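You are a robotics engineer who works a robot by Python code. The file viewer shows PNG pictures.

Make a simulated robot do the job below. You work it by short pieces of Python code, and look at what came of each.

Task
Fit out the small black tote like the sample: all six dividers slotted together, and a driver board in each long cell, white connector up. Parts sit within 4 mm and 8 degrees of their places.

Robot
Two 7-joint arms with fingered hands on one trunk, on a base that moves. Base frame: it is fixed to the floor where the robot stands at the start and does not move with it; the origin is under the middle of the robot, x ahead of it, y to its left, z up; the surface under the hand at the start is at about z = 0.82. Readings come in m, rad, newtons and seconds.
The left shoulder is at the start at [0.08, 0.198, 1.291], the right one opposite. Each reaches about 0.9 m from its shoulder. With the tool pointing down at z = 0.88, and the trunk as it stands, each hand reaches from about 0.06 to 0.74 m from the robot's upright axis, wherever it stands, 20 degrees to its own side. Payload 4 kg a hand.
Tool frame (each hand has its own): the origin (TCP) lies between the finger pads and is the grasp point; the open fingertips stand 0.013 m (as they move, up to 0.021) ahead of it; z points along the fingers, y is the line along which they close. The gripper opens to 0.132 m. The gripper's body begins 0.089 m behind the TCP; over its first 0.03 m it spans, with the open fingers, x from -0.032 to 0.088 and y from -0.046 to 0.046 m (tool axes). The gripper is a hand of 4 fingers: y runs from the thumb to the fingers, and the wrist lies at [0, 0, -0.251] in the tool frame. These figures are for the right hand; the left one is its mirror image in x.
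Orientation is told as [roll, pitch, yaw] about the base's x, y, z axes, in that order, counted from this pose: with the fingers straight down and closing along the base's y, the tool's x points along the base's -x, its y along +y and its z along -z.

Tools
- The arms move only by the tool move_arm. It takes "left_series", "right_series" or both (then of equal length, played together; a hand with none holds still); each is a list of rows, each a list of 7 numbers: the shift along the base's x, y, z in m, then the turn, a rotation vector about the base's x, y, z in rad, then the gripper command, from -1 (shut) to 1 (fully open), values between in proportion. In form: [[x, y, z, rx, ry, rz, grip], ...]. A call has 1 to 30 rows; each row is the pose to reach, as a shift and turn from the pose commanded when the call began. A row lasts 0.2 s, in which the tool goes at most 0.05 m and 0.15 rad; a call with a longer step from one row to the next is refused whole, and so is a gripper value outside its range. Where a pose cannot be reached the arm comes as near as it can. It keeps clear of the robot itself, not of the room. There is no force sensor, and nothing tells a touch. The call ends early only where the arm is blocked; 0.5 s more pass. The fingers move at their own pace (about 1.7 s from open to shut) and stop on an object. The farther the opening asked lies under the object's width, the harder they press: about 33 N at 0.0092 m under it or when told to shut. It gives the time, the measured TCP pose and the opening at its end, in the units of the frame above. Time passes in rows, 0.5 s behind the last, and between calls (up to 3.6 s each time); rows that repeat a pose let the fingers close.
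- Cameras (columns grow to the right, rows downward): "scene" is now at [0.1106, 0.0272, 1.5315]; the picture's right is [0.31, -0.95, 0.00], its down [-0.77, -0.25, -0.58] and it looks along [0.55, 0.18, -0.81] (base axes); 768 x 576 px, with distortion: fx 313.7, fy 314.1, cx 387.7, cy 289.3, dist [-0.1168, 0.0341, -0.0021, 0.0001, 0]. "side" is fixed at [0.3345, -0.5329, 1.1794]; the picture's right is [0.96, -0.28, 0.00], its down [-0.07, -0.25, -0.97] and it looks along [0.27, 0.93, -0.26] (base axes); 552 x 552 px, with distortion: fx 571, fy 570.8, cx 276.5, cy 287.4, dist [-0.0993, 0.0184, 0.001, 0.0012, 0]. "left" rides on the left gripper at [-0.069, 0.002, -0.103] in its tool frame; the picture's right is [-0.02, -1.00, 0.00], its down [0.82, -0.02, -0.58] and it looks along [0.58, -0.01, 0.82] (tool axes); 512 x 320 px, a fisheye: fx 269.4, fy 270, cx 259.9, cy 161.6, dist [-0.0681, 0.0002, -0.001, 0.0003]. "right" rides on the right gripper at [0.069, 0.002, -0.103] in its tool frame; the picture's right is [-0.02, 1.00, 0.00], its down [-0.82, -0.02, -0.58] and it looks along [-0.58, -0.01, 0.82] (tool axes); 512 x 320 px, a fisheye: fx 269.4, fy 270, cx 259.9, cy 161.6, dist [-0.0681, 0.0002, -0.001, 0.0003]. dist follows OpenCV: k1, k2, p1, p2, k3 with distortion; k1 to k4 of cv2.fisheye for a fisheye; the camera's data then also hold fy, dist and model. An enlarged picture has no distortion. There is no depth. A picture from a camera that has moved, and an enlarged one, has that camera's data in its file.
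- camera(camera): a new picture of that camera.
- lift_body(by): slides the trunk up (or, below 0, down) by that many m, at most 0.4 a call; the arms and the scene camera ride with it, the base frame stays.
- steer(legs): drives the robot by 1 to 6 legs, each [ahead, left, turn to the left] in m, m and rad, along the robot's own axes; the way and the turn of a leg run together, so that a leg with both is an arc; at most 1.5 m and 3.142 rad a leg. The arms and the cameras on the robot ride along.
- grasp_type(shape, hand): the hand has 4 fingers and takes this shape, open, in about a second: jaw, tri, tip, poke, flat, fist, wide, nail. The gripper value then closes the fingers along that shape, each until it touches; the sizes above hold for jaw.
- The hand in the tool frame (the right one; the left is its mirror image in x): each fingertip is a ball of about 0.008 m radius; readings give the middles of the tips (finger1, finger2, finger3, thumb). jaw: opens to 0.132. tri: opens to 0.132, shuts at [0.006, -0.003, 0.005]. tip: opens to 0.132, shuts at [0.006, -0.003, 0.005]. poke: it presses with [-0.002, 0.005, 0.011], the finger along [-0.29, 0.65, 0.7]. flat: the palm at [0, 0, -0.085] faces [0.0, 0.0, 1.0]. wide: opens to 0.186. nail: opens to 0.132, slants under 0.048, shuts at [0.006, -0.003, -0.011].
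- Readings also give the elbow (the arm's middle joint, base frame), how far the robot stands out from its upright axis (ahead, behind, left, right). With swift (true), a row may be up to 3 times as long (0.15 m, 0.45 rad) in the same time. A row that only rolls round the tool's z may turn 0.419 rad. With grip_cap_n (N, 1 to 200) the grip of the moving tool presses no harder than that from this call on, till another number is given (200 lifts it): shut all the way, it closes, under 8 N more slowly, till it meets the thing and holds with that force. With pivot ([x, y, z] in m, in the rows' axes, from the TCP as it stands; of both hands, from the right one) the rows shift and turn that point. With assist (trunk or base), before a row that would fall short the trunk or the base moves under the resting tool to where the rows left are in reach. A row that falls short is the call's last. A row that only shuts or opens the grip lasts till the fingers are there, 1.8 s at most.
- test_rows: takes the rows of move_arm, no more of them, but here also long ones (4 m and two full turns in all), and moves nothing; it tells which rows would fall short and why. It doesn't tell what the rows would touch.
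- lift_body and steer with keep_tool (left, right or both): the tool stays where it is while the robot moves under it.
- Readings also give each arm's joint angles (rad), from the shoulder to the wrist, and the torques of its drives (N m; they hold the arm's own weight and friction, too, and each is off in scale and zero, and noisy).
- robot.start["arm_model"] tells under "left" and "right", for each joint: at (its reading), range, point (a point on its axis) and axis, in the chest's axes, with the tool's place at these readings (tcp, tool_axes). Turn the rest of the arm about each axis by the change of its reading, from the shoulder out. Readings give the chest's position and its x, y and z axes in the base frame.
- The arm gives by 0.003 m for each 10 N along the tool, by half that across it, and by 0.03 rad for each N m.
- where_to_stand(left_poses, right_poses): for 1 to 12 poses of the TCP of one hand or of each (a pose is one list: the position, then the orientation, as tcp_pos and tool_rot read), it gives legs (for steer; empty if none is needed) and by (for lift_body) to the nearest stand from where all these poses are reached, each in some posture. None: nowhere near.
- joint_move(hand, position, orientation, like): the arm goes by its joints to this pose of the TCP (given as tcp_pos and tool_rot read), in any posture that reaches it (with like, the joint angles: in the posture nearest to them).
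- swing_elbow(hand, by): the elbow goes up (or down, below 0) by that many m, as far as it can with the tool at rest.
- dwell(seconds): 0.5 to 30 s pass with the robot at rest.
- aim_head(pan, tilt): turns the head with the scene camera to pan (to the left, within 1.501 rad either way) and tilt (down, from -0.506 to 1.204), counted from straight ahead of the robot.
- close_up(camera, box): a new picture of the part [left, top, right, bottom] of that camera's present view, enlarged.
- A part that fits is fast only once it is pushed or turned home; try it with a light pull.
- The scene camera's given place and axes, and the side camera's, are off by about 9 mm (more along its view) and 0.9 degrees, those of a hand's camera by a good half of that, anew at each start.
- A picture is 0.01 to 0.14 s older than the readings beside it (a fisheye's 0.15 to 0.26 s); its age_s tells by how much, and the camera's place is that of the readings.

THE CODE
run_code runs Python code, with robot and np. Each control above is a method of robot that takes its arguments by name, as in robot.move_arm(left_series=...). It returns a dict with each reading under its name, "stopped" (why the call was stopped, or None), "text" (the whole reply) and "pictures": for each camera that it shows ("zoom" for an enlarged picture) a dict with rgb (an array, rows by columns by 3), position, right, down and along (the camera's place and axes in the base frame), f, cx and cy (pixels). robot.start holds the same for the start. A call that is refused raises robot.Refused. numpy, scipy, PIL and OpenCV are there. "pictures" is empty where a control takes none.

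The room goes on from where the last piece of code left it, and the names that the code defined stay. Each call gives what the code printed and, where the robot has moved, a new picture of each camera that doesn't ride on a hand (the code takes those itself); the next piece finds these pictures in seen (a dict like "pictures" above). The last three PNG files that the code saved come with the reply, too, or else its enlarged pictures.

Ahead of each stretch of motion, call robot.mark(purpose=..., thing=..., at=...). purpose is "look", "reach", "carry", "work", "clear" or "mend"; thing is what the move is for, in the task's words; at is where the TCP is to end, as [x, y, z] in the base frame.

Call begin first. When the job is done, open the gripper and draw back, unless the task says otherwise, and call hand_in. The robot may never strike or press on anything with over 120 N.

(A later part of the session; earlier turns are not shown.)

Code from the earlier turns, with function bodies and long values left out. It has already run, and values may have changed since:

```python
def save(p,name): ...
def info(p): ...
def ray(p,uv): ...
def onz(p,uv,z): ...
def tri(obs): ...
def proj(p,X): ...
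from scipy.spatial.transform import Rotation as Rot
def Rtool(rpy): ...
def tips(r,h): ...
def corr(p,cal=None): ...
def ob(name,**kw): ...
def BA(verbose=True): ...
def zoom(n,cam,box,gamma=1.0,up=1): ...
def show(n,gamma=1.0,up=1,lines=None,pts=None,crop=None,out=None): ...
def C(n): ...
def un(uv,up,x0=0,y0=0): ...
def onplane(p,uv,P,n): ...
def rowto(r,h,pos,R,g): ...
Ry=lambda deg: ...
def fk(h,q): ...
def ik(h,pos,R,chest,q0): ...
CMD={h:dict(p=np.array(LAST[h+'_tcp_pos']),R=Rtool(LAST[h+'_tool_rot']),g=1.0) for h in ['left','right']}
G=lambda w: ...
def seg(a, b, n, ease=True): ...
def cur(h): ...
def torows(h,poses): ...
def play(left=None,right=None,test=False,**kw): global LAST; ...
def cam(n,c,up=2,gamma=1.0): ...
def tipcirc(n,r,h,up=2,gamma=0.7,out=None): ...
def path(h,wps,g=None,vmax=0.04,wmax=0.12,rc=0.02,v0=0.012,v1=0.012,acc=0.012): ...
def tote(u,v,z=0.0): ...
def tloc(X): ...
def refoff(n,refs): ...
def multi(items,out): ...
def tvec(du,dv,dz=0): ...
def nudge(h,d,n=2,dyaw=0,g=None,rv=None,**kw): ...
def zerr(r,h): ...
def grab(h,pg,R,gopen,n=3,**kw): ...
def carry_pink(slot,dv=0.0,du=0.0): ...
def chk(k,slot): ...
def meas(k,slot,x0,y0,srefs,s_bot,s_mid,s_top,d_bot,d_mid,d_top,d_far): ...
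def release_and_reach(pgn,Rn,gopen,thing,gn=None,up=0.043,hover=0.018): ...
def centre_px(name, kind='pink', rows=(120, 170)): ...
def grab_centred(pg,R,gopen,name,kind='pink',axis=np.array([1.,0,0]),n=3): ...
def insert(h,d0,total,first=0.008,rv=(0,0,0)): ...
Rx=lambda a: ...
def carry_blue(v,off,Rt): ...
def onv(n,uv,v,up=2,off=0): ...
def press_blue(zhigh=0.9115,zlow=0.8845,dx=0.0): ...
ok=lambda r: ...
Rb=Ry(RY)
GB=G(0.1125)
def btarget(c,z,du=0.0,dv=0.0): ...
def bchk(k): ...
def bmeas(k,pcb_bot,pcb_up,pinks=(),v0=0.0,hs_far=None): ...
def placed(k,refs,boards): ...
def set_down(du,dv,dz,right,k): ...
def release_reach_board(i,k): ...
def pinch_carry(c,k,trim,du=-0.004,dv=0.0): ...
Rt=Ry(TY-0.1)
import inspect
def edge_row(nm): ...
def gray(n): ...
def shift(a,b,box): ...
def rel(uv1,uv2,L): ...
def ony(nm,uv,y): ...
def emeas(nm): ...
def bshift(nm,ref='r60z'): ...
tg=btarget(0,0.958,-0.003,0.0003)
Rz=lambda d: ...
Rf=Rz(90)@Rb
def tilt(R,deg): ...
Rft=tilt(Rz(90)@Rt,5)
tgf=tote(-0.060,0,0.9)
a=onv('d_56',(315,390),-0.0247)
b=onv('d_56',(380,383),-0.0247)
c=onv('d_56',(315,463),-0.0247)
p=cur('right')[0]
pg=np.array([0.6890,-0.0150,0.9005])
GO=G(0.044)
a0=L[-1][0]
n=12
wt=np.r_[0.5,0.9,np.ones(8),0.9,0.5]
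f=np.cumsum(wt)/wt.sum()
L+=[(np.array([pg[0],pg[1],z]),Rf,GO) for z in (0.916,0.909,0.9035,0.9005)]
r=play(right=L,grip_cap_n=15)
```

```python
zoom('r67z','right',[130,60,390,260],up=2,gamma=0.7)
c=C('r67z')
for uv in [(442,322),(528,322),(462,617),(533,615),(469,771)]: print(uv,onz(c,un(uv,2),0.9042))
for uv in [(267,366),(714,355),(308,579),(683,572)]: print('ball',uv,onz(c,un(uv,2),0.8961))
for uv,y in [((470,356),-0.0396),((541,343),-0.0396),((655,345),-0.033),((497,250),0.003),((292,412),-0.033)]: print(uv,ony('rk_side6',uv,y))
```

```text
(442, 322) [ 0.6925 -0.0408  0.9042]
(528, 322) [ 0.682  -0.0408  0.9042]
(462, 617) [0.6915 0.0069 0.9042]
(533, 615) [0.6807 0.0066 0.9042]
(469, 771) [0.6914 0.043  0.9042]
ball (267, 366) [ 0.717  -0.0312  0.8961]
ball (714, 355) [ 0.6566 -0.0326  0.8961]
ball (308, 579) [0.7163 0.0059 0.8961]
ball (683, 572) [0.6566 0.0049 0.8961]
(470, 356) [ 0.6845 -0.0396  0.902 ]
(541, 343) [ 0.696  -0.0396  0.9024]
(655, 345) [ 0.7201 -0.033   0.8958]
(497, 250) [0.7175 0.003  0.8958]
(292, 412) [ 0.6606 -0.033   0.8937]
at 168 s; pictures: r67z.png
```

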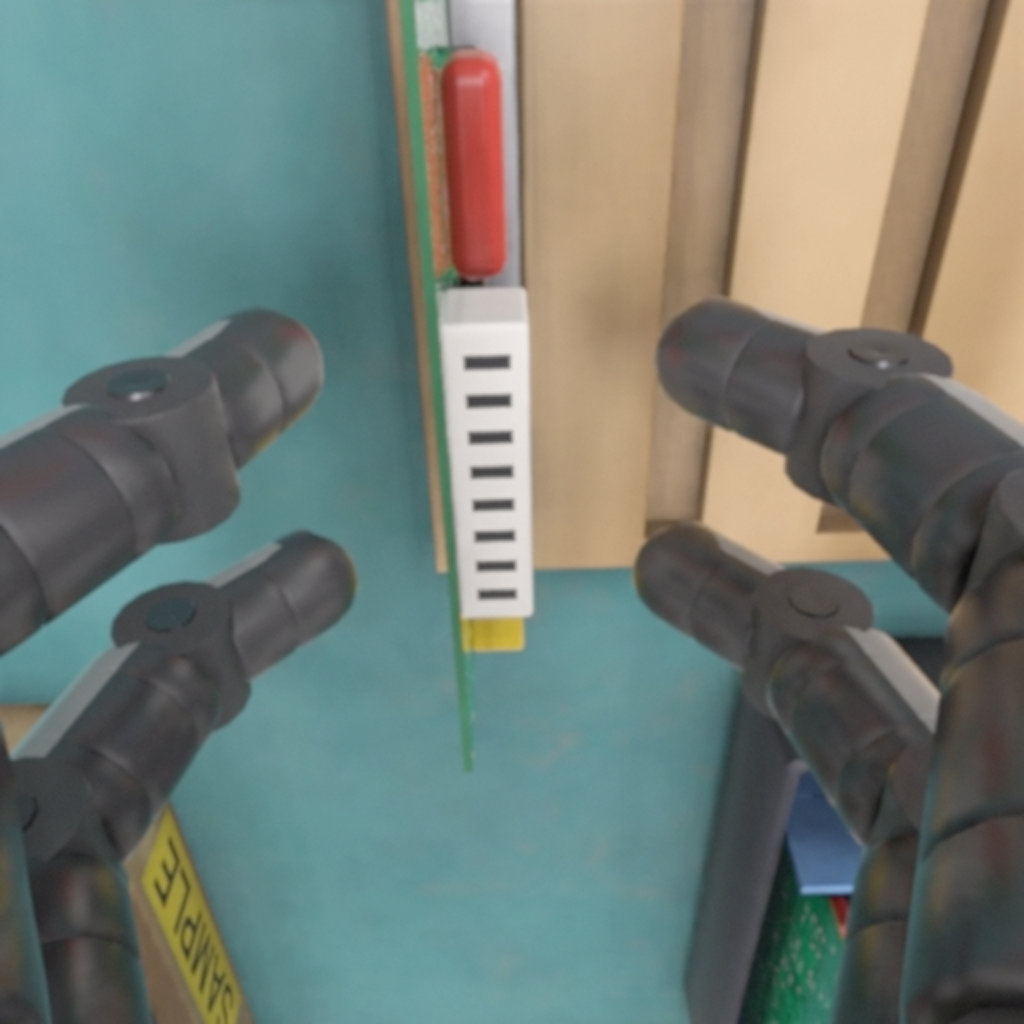

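```python
pg=cur('right')[0]+np.array([0.0008,-0.0028,0.0018]);GF=G(0.004)
r=play(right=[(pg,Rf,G(0.03)),(pg,Rf,GF),(pg,Rf,GF)])
zoom('r68g','right',[130,60,390,260],up=2,gamma=0.7)
print(r['right_opening'])
if 0.008<r['right_opening']<0.0145:
    Rft=tilt(Rz(90)@Rt,6)
    tg=tote(-0.0607+0.002,0.0003,0.9645);robot.mark(purpose='carry',thing='driver board',at=[float(tg[0]),float(tg[1]),0.903])
    L=path('right',[(np.array([pg[0],pg[1],0.996]),Rf),(np.array([tg[0],tg[1],0.996]),Rft),(tg,Rft)],rc=0.025,v0=0.005,v1=0.006,vmax=0.03,acc=0.008)
    r=play(right=L);zoom('d_68','side',[215,290,350,425],up=2,gamma=0.7);zoom('r68z','right',[130,20,390,280],up=2,gamma=0.7)
```

```text
right tcp [0.6885, -0.0182, 0.9021] rot [0.004, 0.001, 1.593] err mm [-1.3 -0.4 -0.2] mrad [-1.1  4.  -2.2] open 0.0084 
  tips [[0.0182, 0.0107, 0.0056], [-0.0186, 0.0111, 0.0045], [-0.0174, -0.0123, 0.0046], [0.0183, -0.0118, 0.0044]] 
  q [-0.337, 0.382, 0.792, 0.583, 0.773, -2.194, -2.054] tq [-0.02, 14.09, 14.68, 6.24, -0.4, 0.12, -0.14]
t 169.7 stopped None chest [0.1015, 0.0015, 1.322] pics []
0.0084
right tcp [0.4828, 0.1855, 0.9646] rot [-0.101, -0.004, 1.587] err mm [-4.7  0.3  0.1] mrad [ 3.8  3.8 -2.1] open 0.0084 
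  tips [[0.0182, 0.0107, 0.0056], [-0.0186, 0.0111, 0.0045], [-0.0174, -0.0123, 0.0046], [0.0181, -0.0107, 0.0053]] 
  q [-0.935, 0.003, 1.312, 0.606, 0.799, -2.358, -1.367] tq [-0.01, 10.43, 15.01, 7.31, -0.49, 0.09, -0.34]
t 173.4 stopped None chest [0.1019, 0.0032, 1.322] pics []
at 173 s; pictures: scene, side, r68g.png, d_68.png, r68z.png
```

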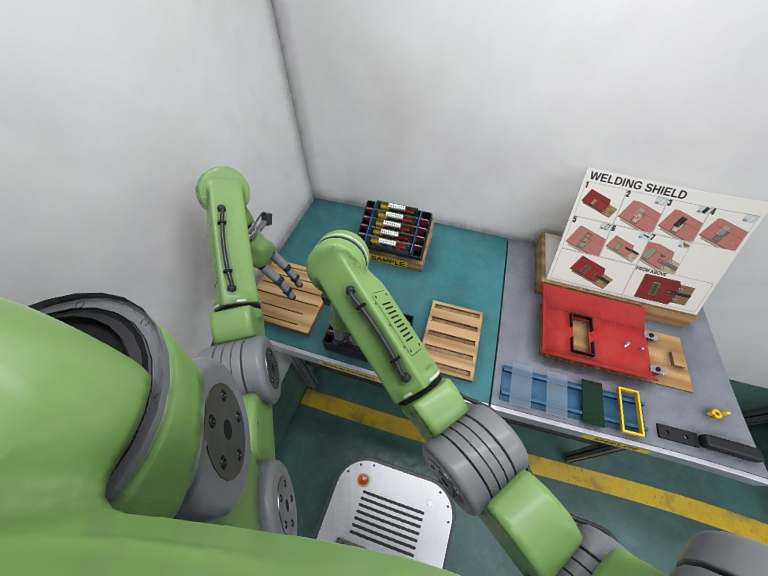

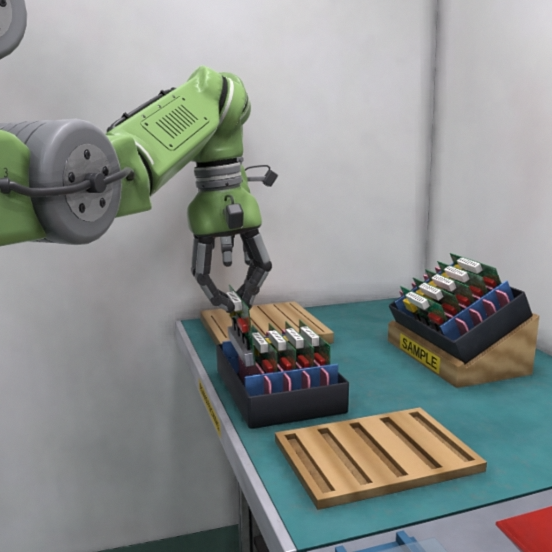

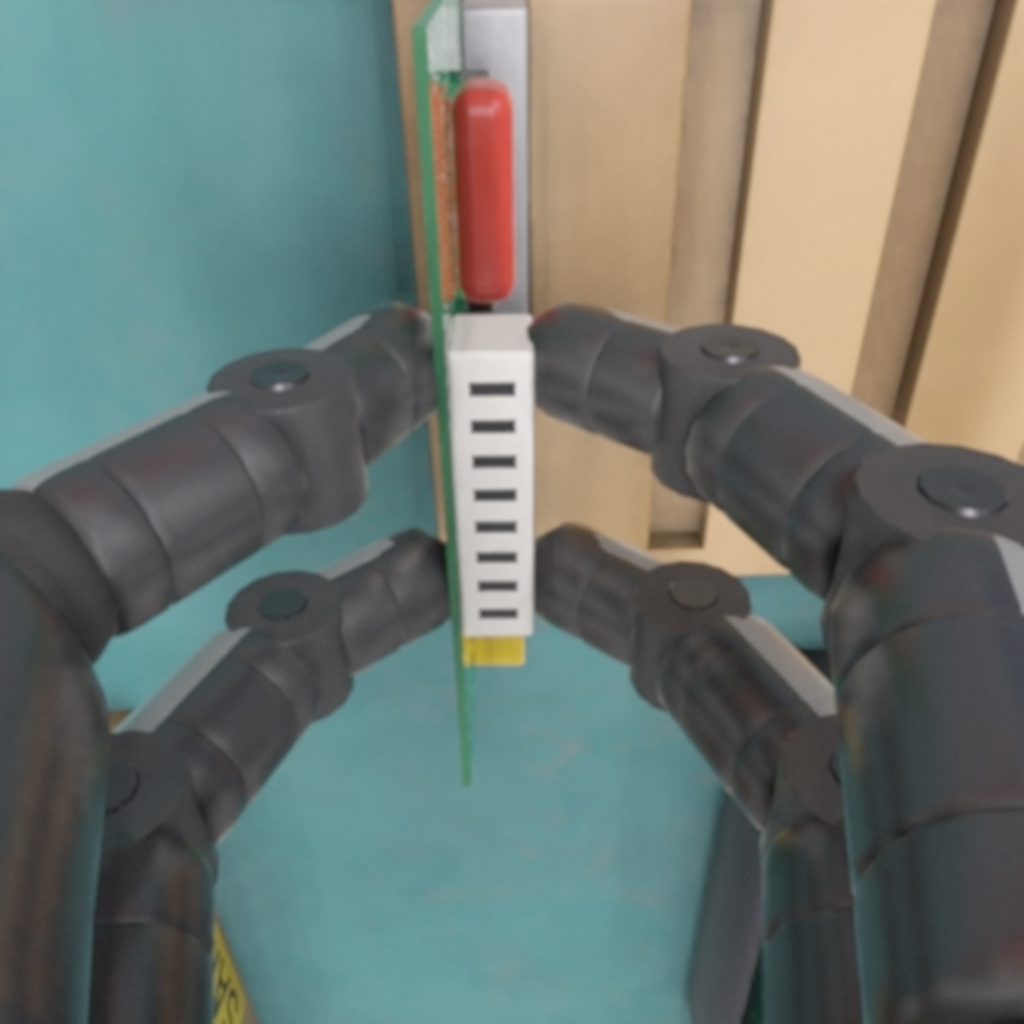

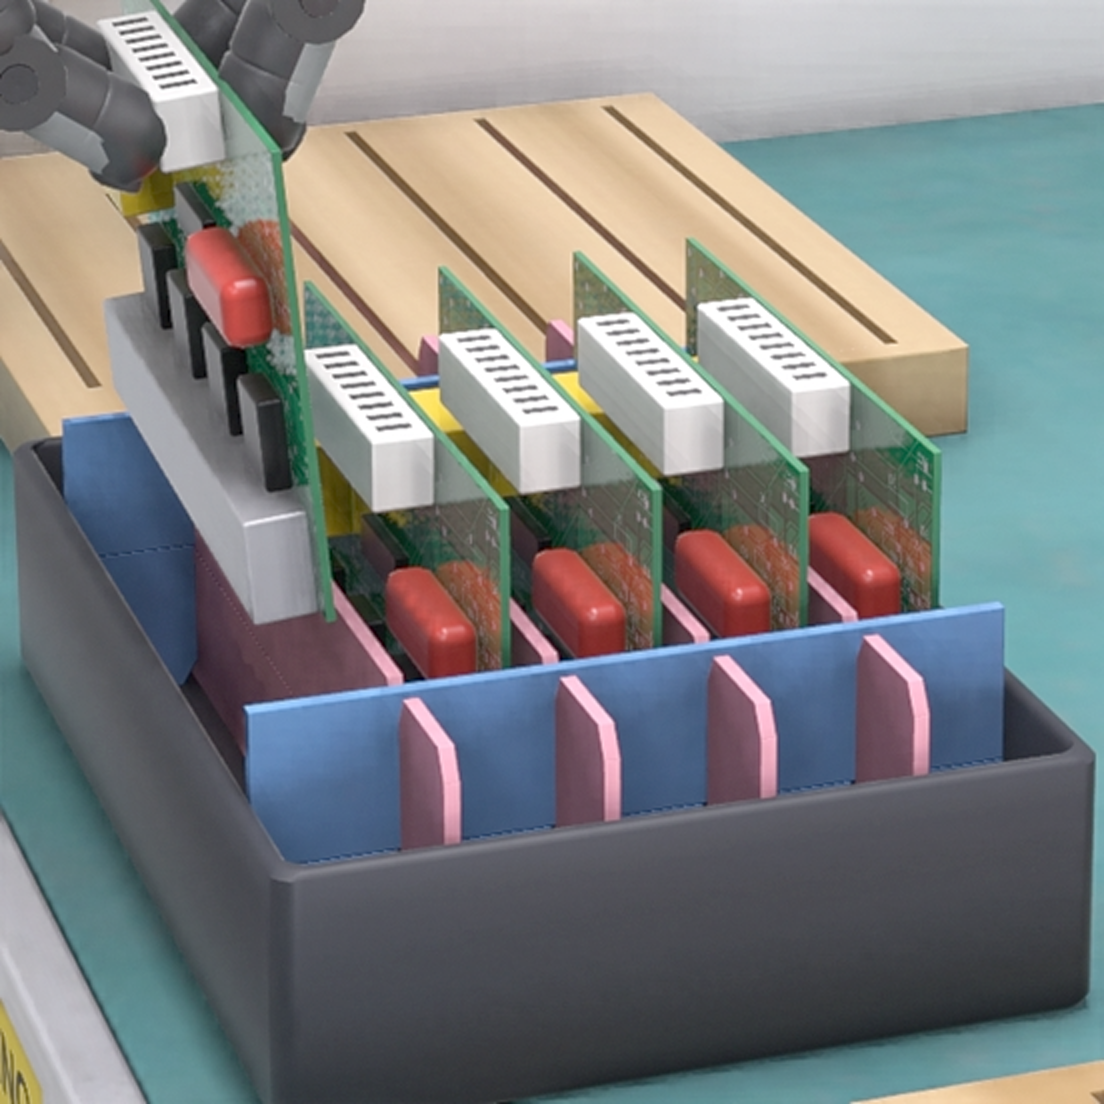

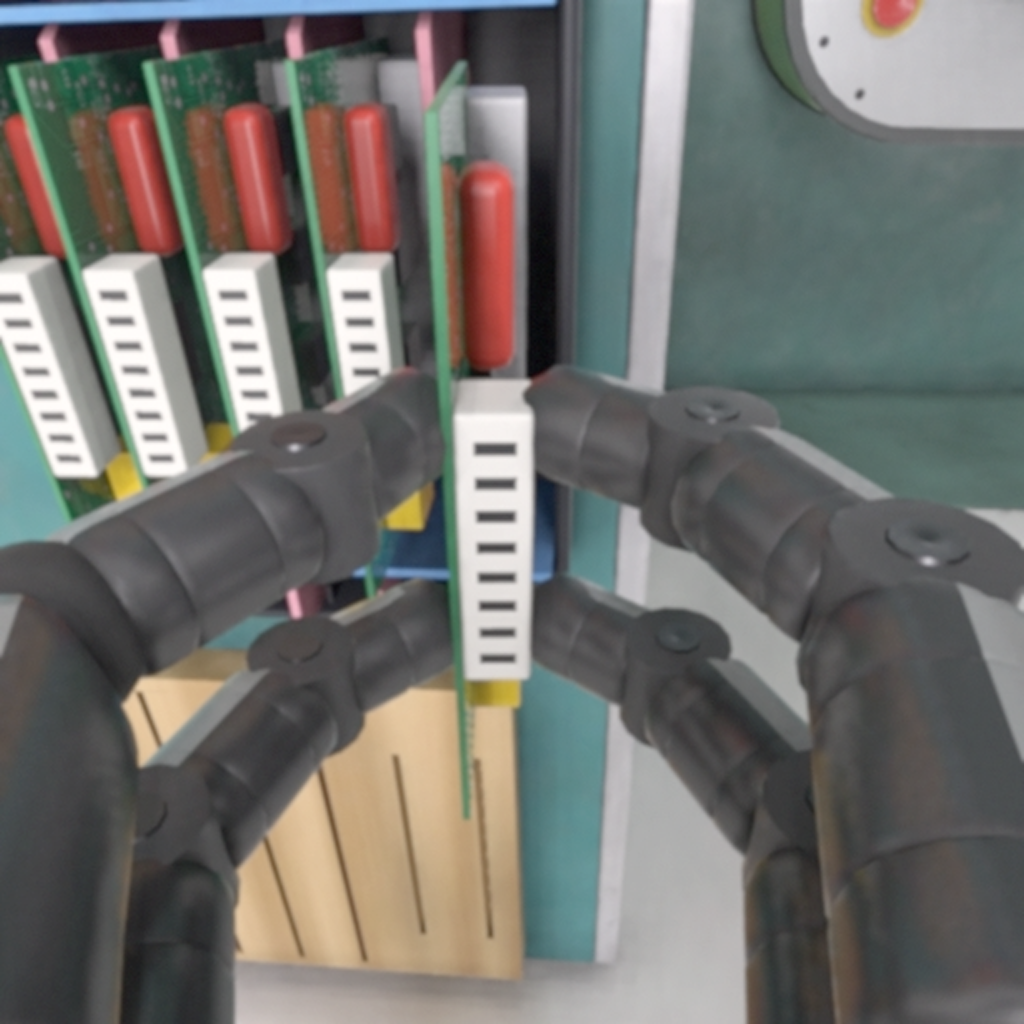

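```python
zoom('d_69','side',[205,260,305,390],up=2,gamma=0.7)
zoom('r69z','right',[130,20,390,280],up=2,gamma=0.7)
for nm,uv,v in [('pcb foot',(330,619),-0.0603),('pcb top',(277,153),-0.0603),('hs near',(254,624),-0.056),('hs far',(116,387),0.056),('nail',(300,140),-0.018),('back1',(305,122),-0.018),('back2',(335,38),-0.018),('b4 conn',(373,446),-0.0238),('b4 top',(505,508),-0.0603),('rim',(285,868),-0.095)]:
    print(nm,onv('d_68',uv,v))
c=C('r69z')
for nm,uv,z in [('held near',(432,112),0.9655),('held far',(467,819),0.9655),('b4 near',(293,64),0.9035),('b3 near',(150,64),0.9035),('b4 conn near',(392,268),0.9035),('b3 conn far',(186,474),0.9035)]:
    print(nm,tloc(onz(c,un(uv,2),z)))
```

```text
pcb foot [-0.0493 -0.0603  0.8883]
pcb top [-0.0565 -0.0603  0.9671]
hs near [-0.0608 -0.056   0.8872]
hs far [-0.0576  0.056   0.8885]
nail [-0.0416 -0.018   0.9555]
back1 [-0.0406 -0.018   0.9585]
back2 [-0.0353 -0.018   0.9725]
b4 conn [-0.0314 -0.0238  0.9025]
b4 top [-0.0197 -0.0603  0.9036]
rim [-0.0665 -0.095   0.8633]
held near [-0.0577 -0.058   0.9655]
held far [-0.0545  0.0665  0.9655]
b4 near [-0.0224 -0.0587  0.9035]
b3 near [ 0.0038 -0.0592  0.9035]
b4 conn near [-0.0362 -0.0236  0.9035]
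b3 conn far [0.0192 0.0244 0.9035]
at 173 s; pictures: d_69.png, r69z.png
```

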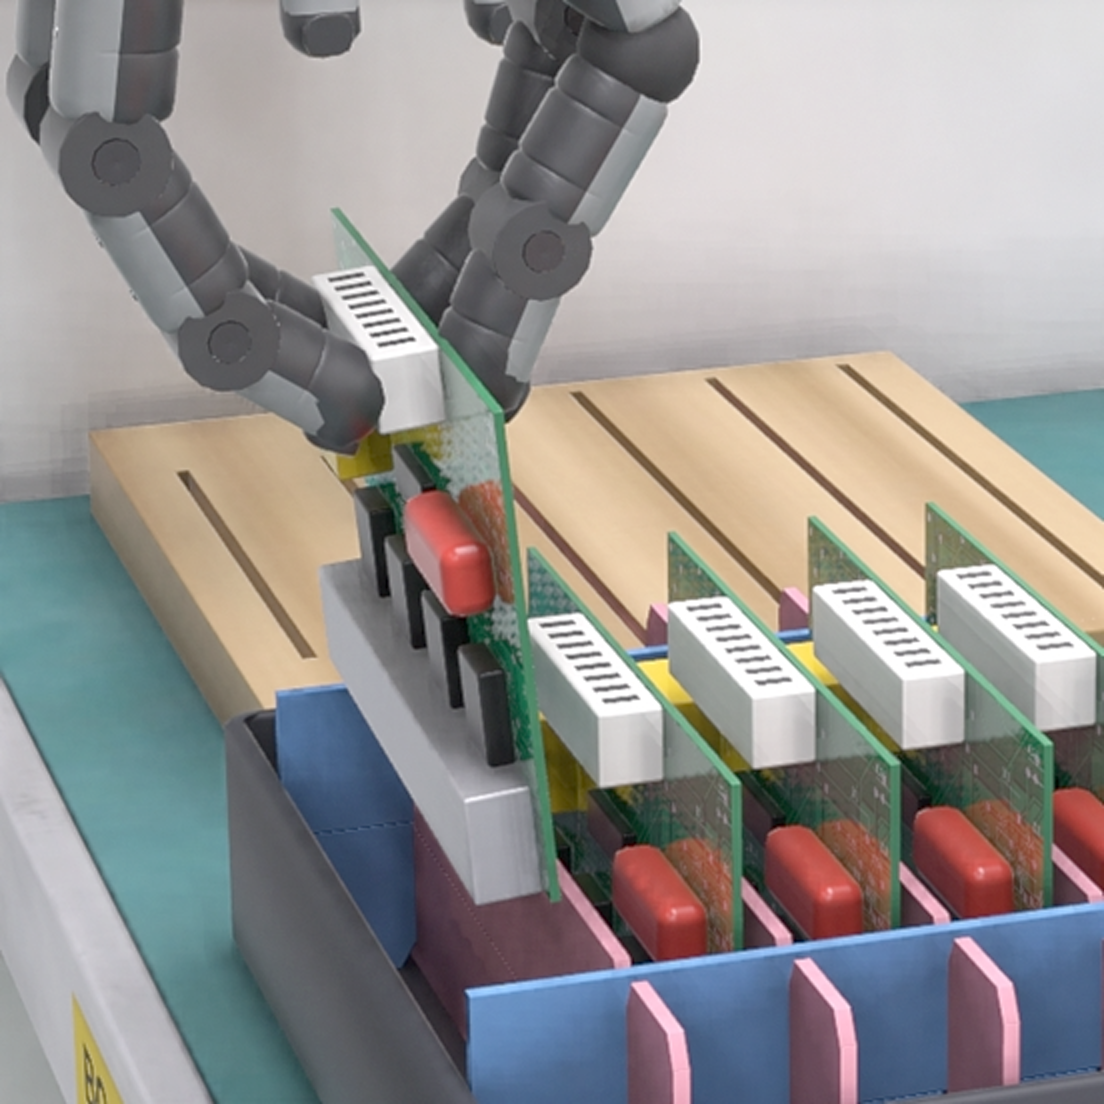

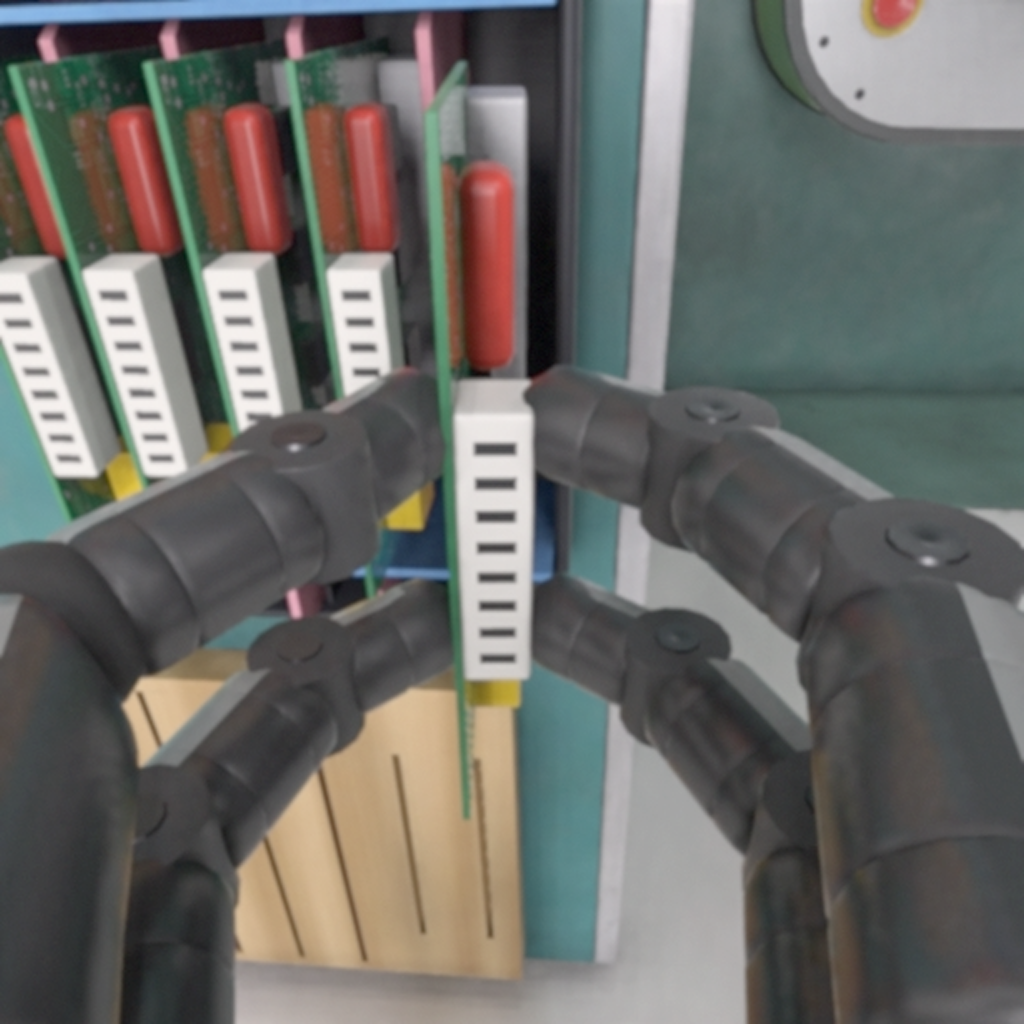

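```python
p,R,g=cur('right');R2=Rz(1.4)@R
a=p+tvec(0.0,-0.0004,-0.0636)
L=path('right',[(p+tvec(0,-0.0004,-0.012),R2),(a,R2)],rc=0.004,v0=0.006,v1=0.003,vmax=0.016,acc=0.005)
r=play(right=L)
zoom('d_70','side',[215,290,350,425],up=2,gamma=0.7);zoom('r70z','right',[130,20,390,280],up=2,gamma=0.7)
```

```text
right tcp [0.4855, 0.1834, 0.9028] rot [-0.102, -0.001, 1.619] err mm [-2.  -1.4  1.9] mrad [0.7 2.8 5.4] open 0.0084 
  tips [[0.0182, 0.0107, 0.0056], [-0.0186, 0.0111, 0.0045], [-0.0174, -0.0123, 0.0046], [0.0181, -0.0107, 0.0053]] 
  q [-0.932, -0.014, 1.15, 0.675, 0.679, -2.171, -1.511] tq [0.24, 11.06, 13.86, 5.86, -0.55, 0.01, -0.28]
t 174.8 stopped None chest [0.1018, 0.0035, 1.322] pics []
at 175 s; pictures: scene, side, d_70.png, r70z.png
```

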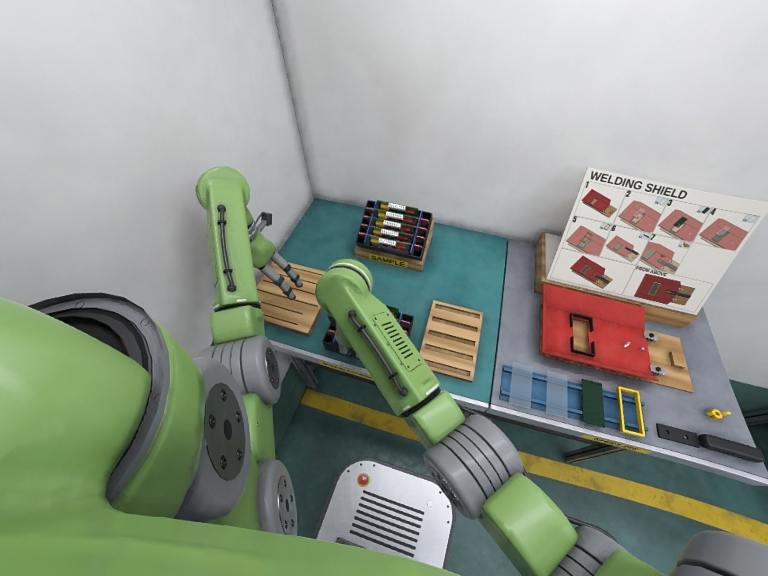

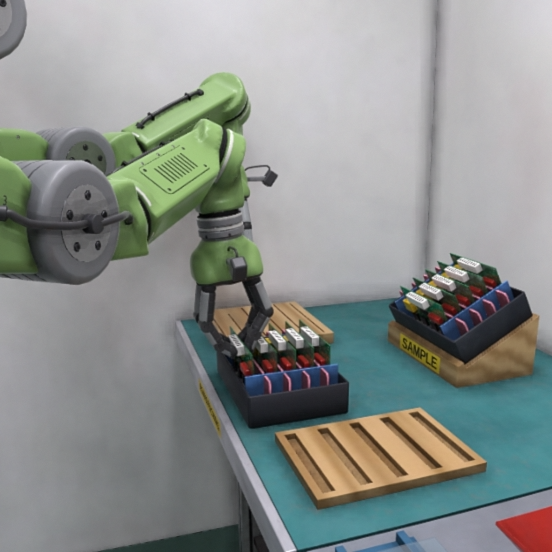

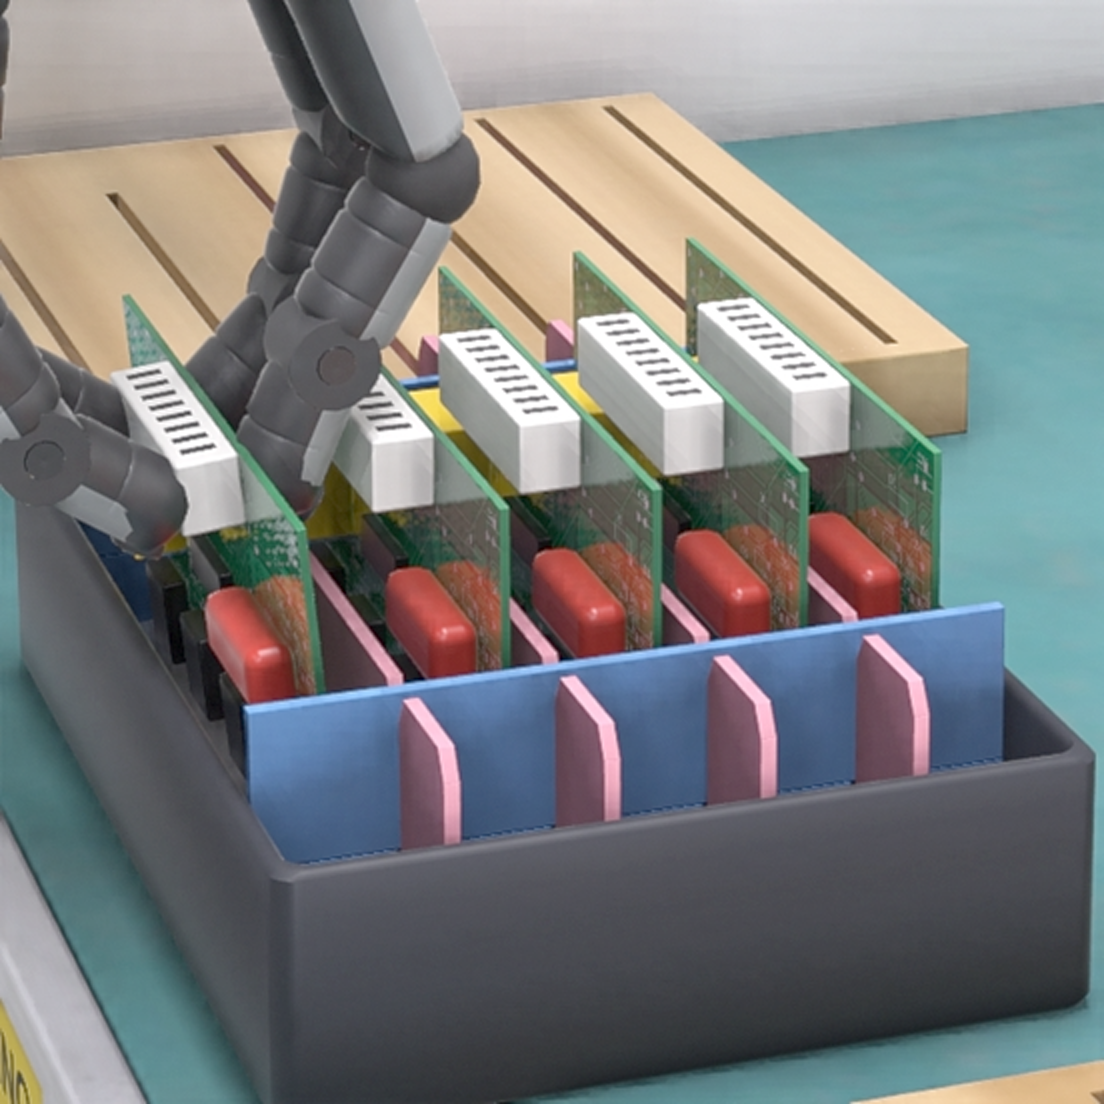

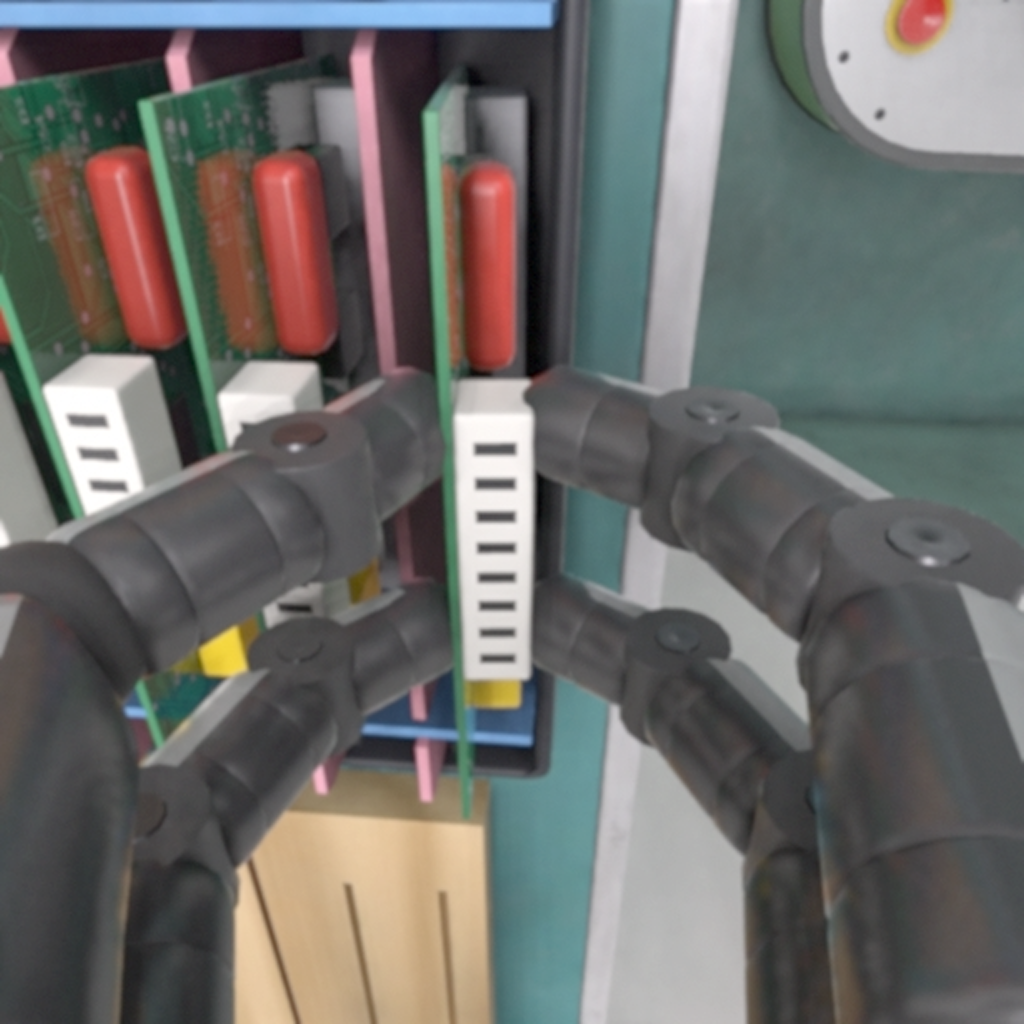

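```python
zoom('d_71','side',[215,290,350,425],up=2,gamma=0.7)
print(shift('d_70','d_71',(180,440,320,640)), shift('d_68','d_71',(380,440,520,640)))
for nm,uv,v in [('top near',(300,524),-0.0603),('top far',(127,295),0.0603),('edge low',(321,692),-0.0603),('b4 top near',(505,508),-0.0603),('b4 far',(308,283),0.0603),('b3 far',(442,268),0.0603),('back',(352,410),-0.018),('back',(322,480),-0.018)]:
    print(nm,onv('d_71',uv,v))
c=C('r70z')
for nm,uv,z in [('held near',(432,112),0.9055),('held far',(467,819),0.9055),('b4 near',(148,101),0.9047)]:
    print(nm,tloc(onz(c,un(uv,2),z)))
```

```text
(np.float64(0.0), np.float64(0.0), 1.0) (np.float64(0.0), np.float64(0.0), 1.0)
top near [-0.0539 -0.0603  0.9051]
top far [-0.0541  0.0603  0.9044]
edge low [-0.051  -0.0603  0.8759]
b4 top near [-0.0197 -0.0603  0.9036]
b4 far [-0.0198  0.0603  0.903 ]
b3 far [0.0062 0.0603 0.9031]
back [-0.0334 -0.018   0.9071]
back [-0.0388 -0.018   0.8952]
held near [-0.0549 -0.0582  0.9055]
held far [-0.0554  0.0643  0.9055]
b4 near [-0.0222 -0.0588  0.9047]
at 175 s; pictures: d_71.png
```

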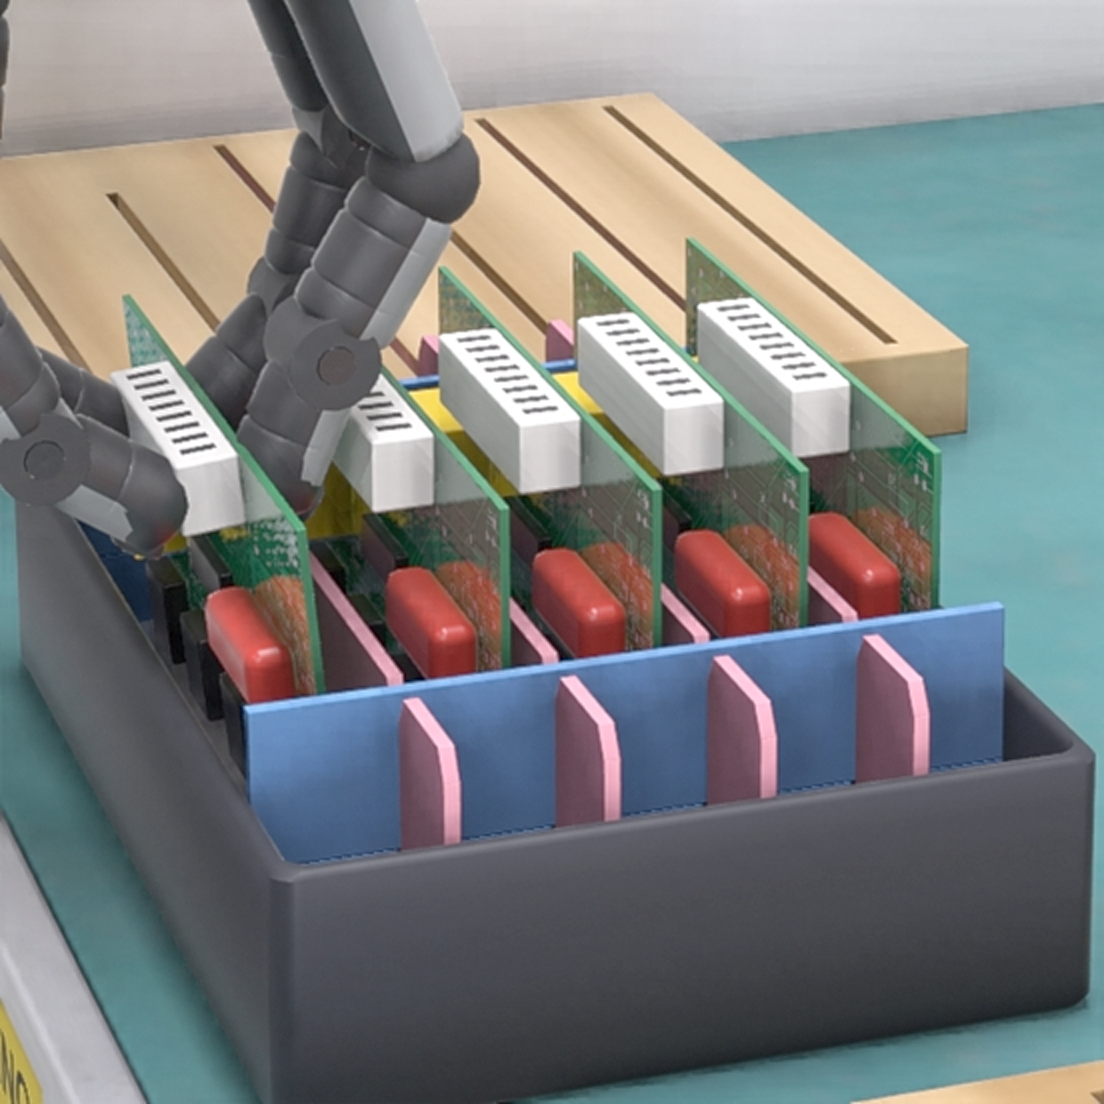

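```python
p,R,g=cur('right');g1=G(0.015)
end=np.array([0.47,-0.04,1.0])
robot.mark(purpose='clear',thing='driver board',at=[float(v) for v in end])
L=[(p+tvec(-0.0005,0,0.0005),R,g1),(p+tvec(-0.001,0,0.001),R,g1)]+[(p+tvec(a,0,b),R,g1) for a,b in ((-0.0008,0.003),(0.0,0.0055),(0.001,0.008),(0.002,0.0105),(0.0025,0.013),(0.003,0.017),(0.003,0.024))]
save=dict(CMD['right']);CMD['right']=dict(p=L[-1][0],R=R,g=g1)
L2=path('right',[(p+tvec(0.003,0,0.085),R,G(0.05)),(end,Rz(60)@Rb,1.0)],rc=0.04,v0=0.009,v1=0.008,vmax=0.04,acc=0.009)
CMD['right']=save
print(len(L),len(L2))
r=play(right=L+L2)
```

```text
9 10
right tcp [0.4718, -0.0003, 0.9971] rot [-0.02, -0.011, 1.17] err mm [ 1.8 39.7 -2.9] mrad [  1.2 -22.8  98.3] open 0.1312 
  tips [[0.0186, 0.0745, 0.005], [-0.0176, 0.0745, 0.0053], [-0.0176, -0.0739, 0.0048], [0.0182, -0.0748, 0.0049]] 
  q [-0.6, -0.642, 1.679, 1.049, 1.288, -2.868, -0.843] tq [-0.96, 4.71, 13.93, 5.7, -0.28, -0.02, -0.18]
t 179.3 stopped None chest [0.1001, 0.0011, 1.321] pics []
t: 179.3
left_tcp_pos: [0.5282, 0.4284, 0.983]
left_tool_rot: [0.001, -0.001, 0.016]
left_opening: 0.1318
left_shape: jaw
left_fingertips: [[-0.018, 0.0734, 0.0052], [0.0179, 0.0745, 0.0046], [0.0176, -0.0749, 0.0056], [-0.0182, -0.0737, 0.0044]]
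left_joint angles: [0.583, -0.298, 1.593, 0.679, 1.061, -2.595, 2.063]
left_joint torques: [-0.12, 9.59, 13.13, 6.31, -0.01, 0.06, -0.01]
left_elbow: [0.28, 0.2663, 1.1483]
right_tcp_pos: [0.4718, -0.0003, 0.9971]
right_tool_rot: [-0.02, -0.011, 1.17]
right_opening: 0.1312
right_shape: jaw
right_fingertips: [[0.0186, 0.0745, 0.005], [-0.0176, 0.0745, 0.0053], [-0.0176, -0.0739, 0.0048], [0.0182, -0.0748, 0.0049]]
right_joint angles: [-0.6, -0.642, 1.679, 1.049, 1.288, -2.868, -0.843]
right_joint torques: [-0.96, 4.71, 13.93, 5.7, -0.28, -0.02, -0.18]
right_elbow: [0.2315, -0.1603, 1.1315]
right hand out of reach, approached as far as the arm can: row 17 (row 17: joint 3, 6 at its end (1 is at the shoulder); short by 0.01 m and 0.017 rad)
right joints allow a turn about the tool's z of: [3.84, -2.094]
trunk travel left (down, up): [-0.733, 0.107]
robot x, y, heading: [0.0937, -0.0, -0.0]
stands out: [0.525, 0.275, 0.511, 0.335]
chest position: [0.1001, 0.0011, 1.321]
chest axes: [[1.0, 0.0018, -0.0014], [-0.0018, 1.0, -0.0007], [0.0014, 0.0007, 1.0]]
head pan, tilt: [0.318, 0.944]
at 179 s; pictures: scene, side
```

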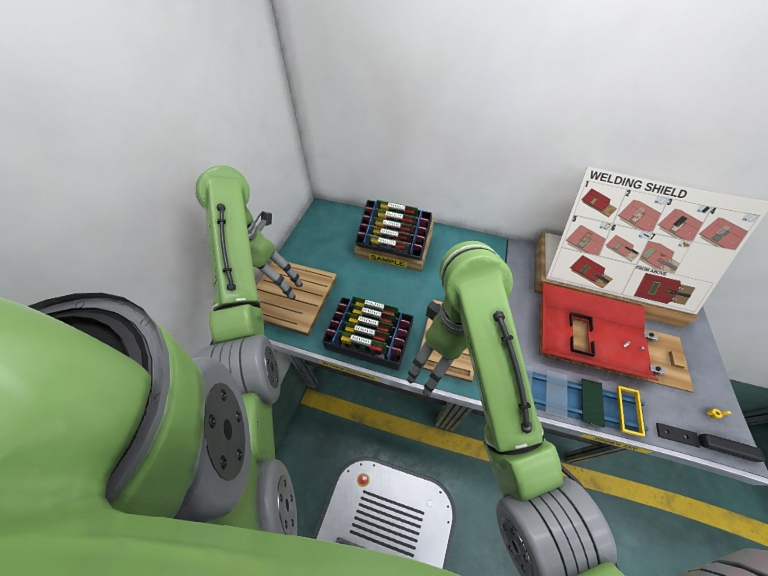

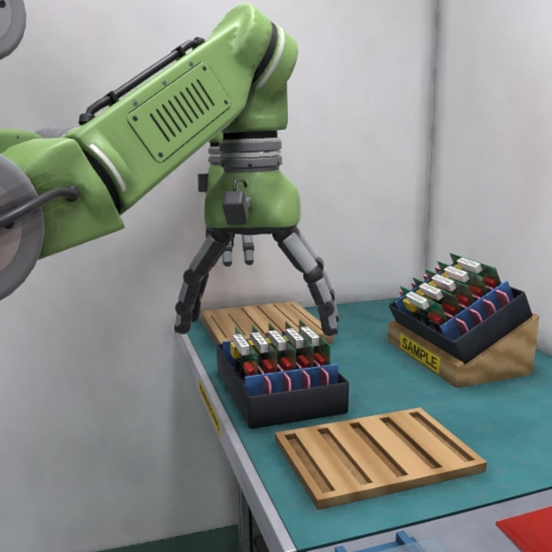

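```python
zoom('s_72','scene',[315,280,425,380],gamma=0.7,up=2)
zoom('d_72','side',[215,290,350,425],up=2,gamma=0.7)
zoom('smp_72','scene',[345,190,445,280],gamma=0.7,up=2)
```

```text
at 179 s; pictures: s_72.png, d_72.png, smp_72.png
```

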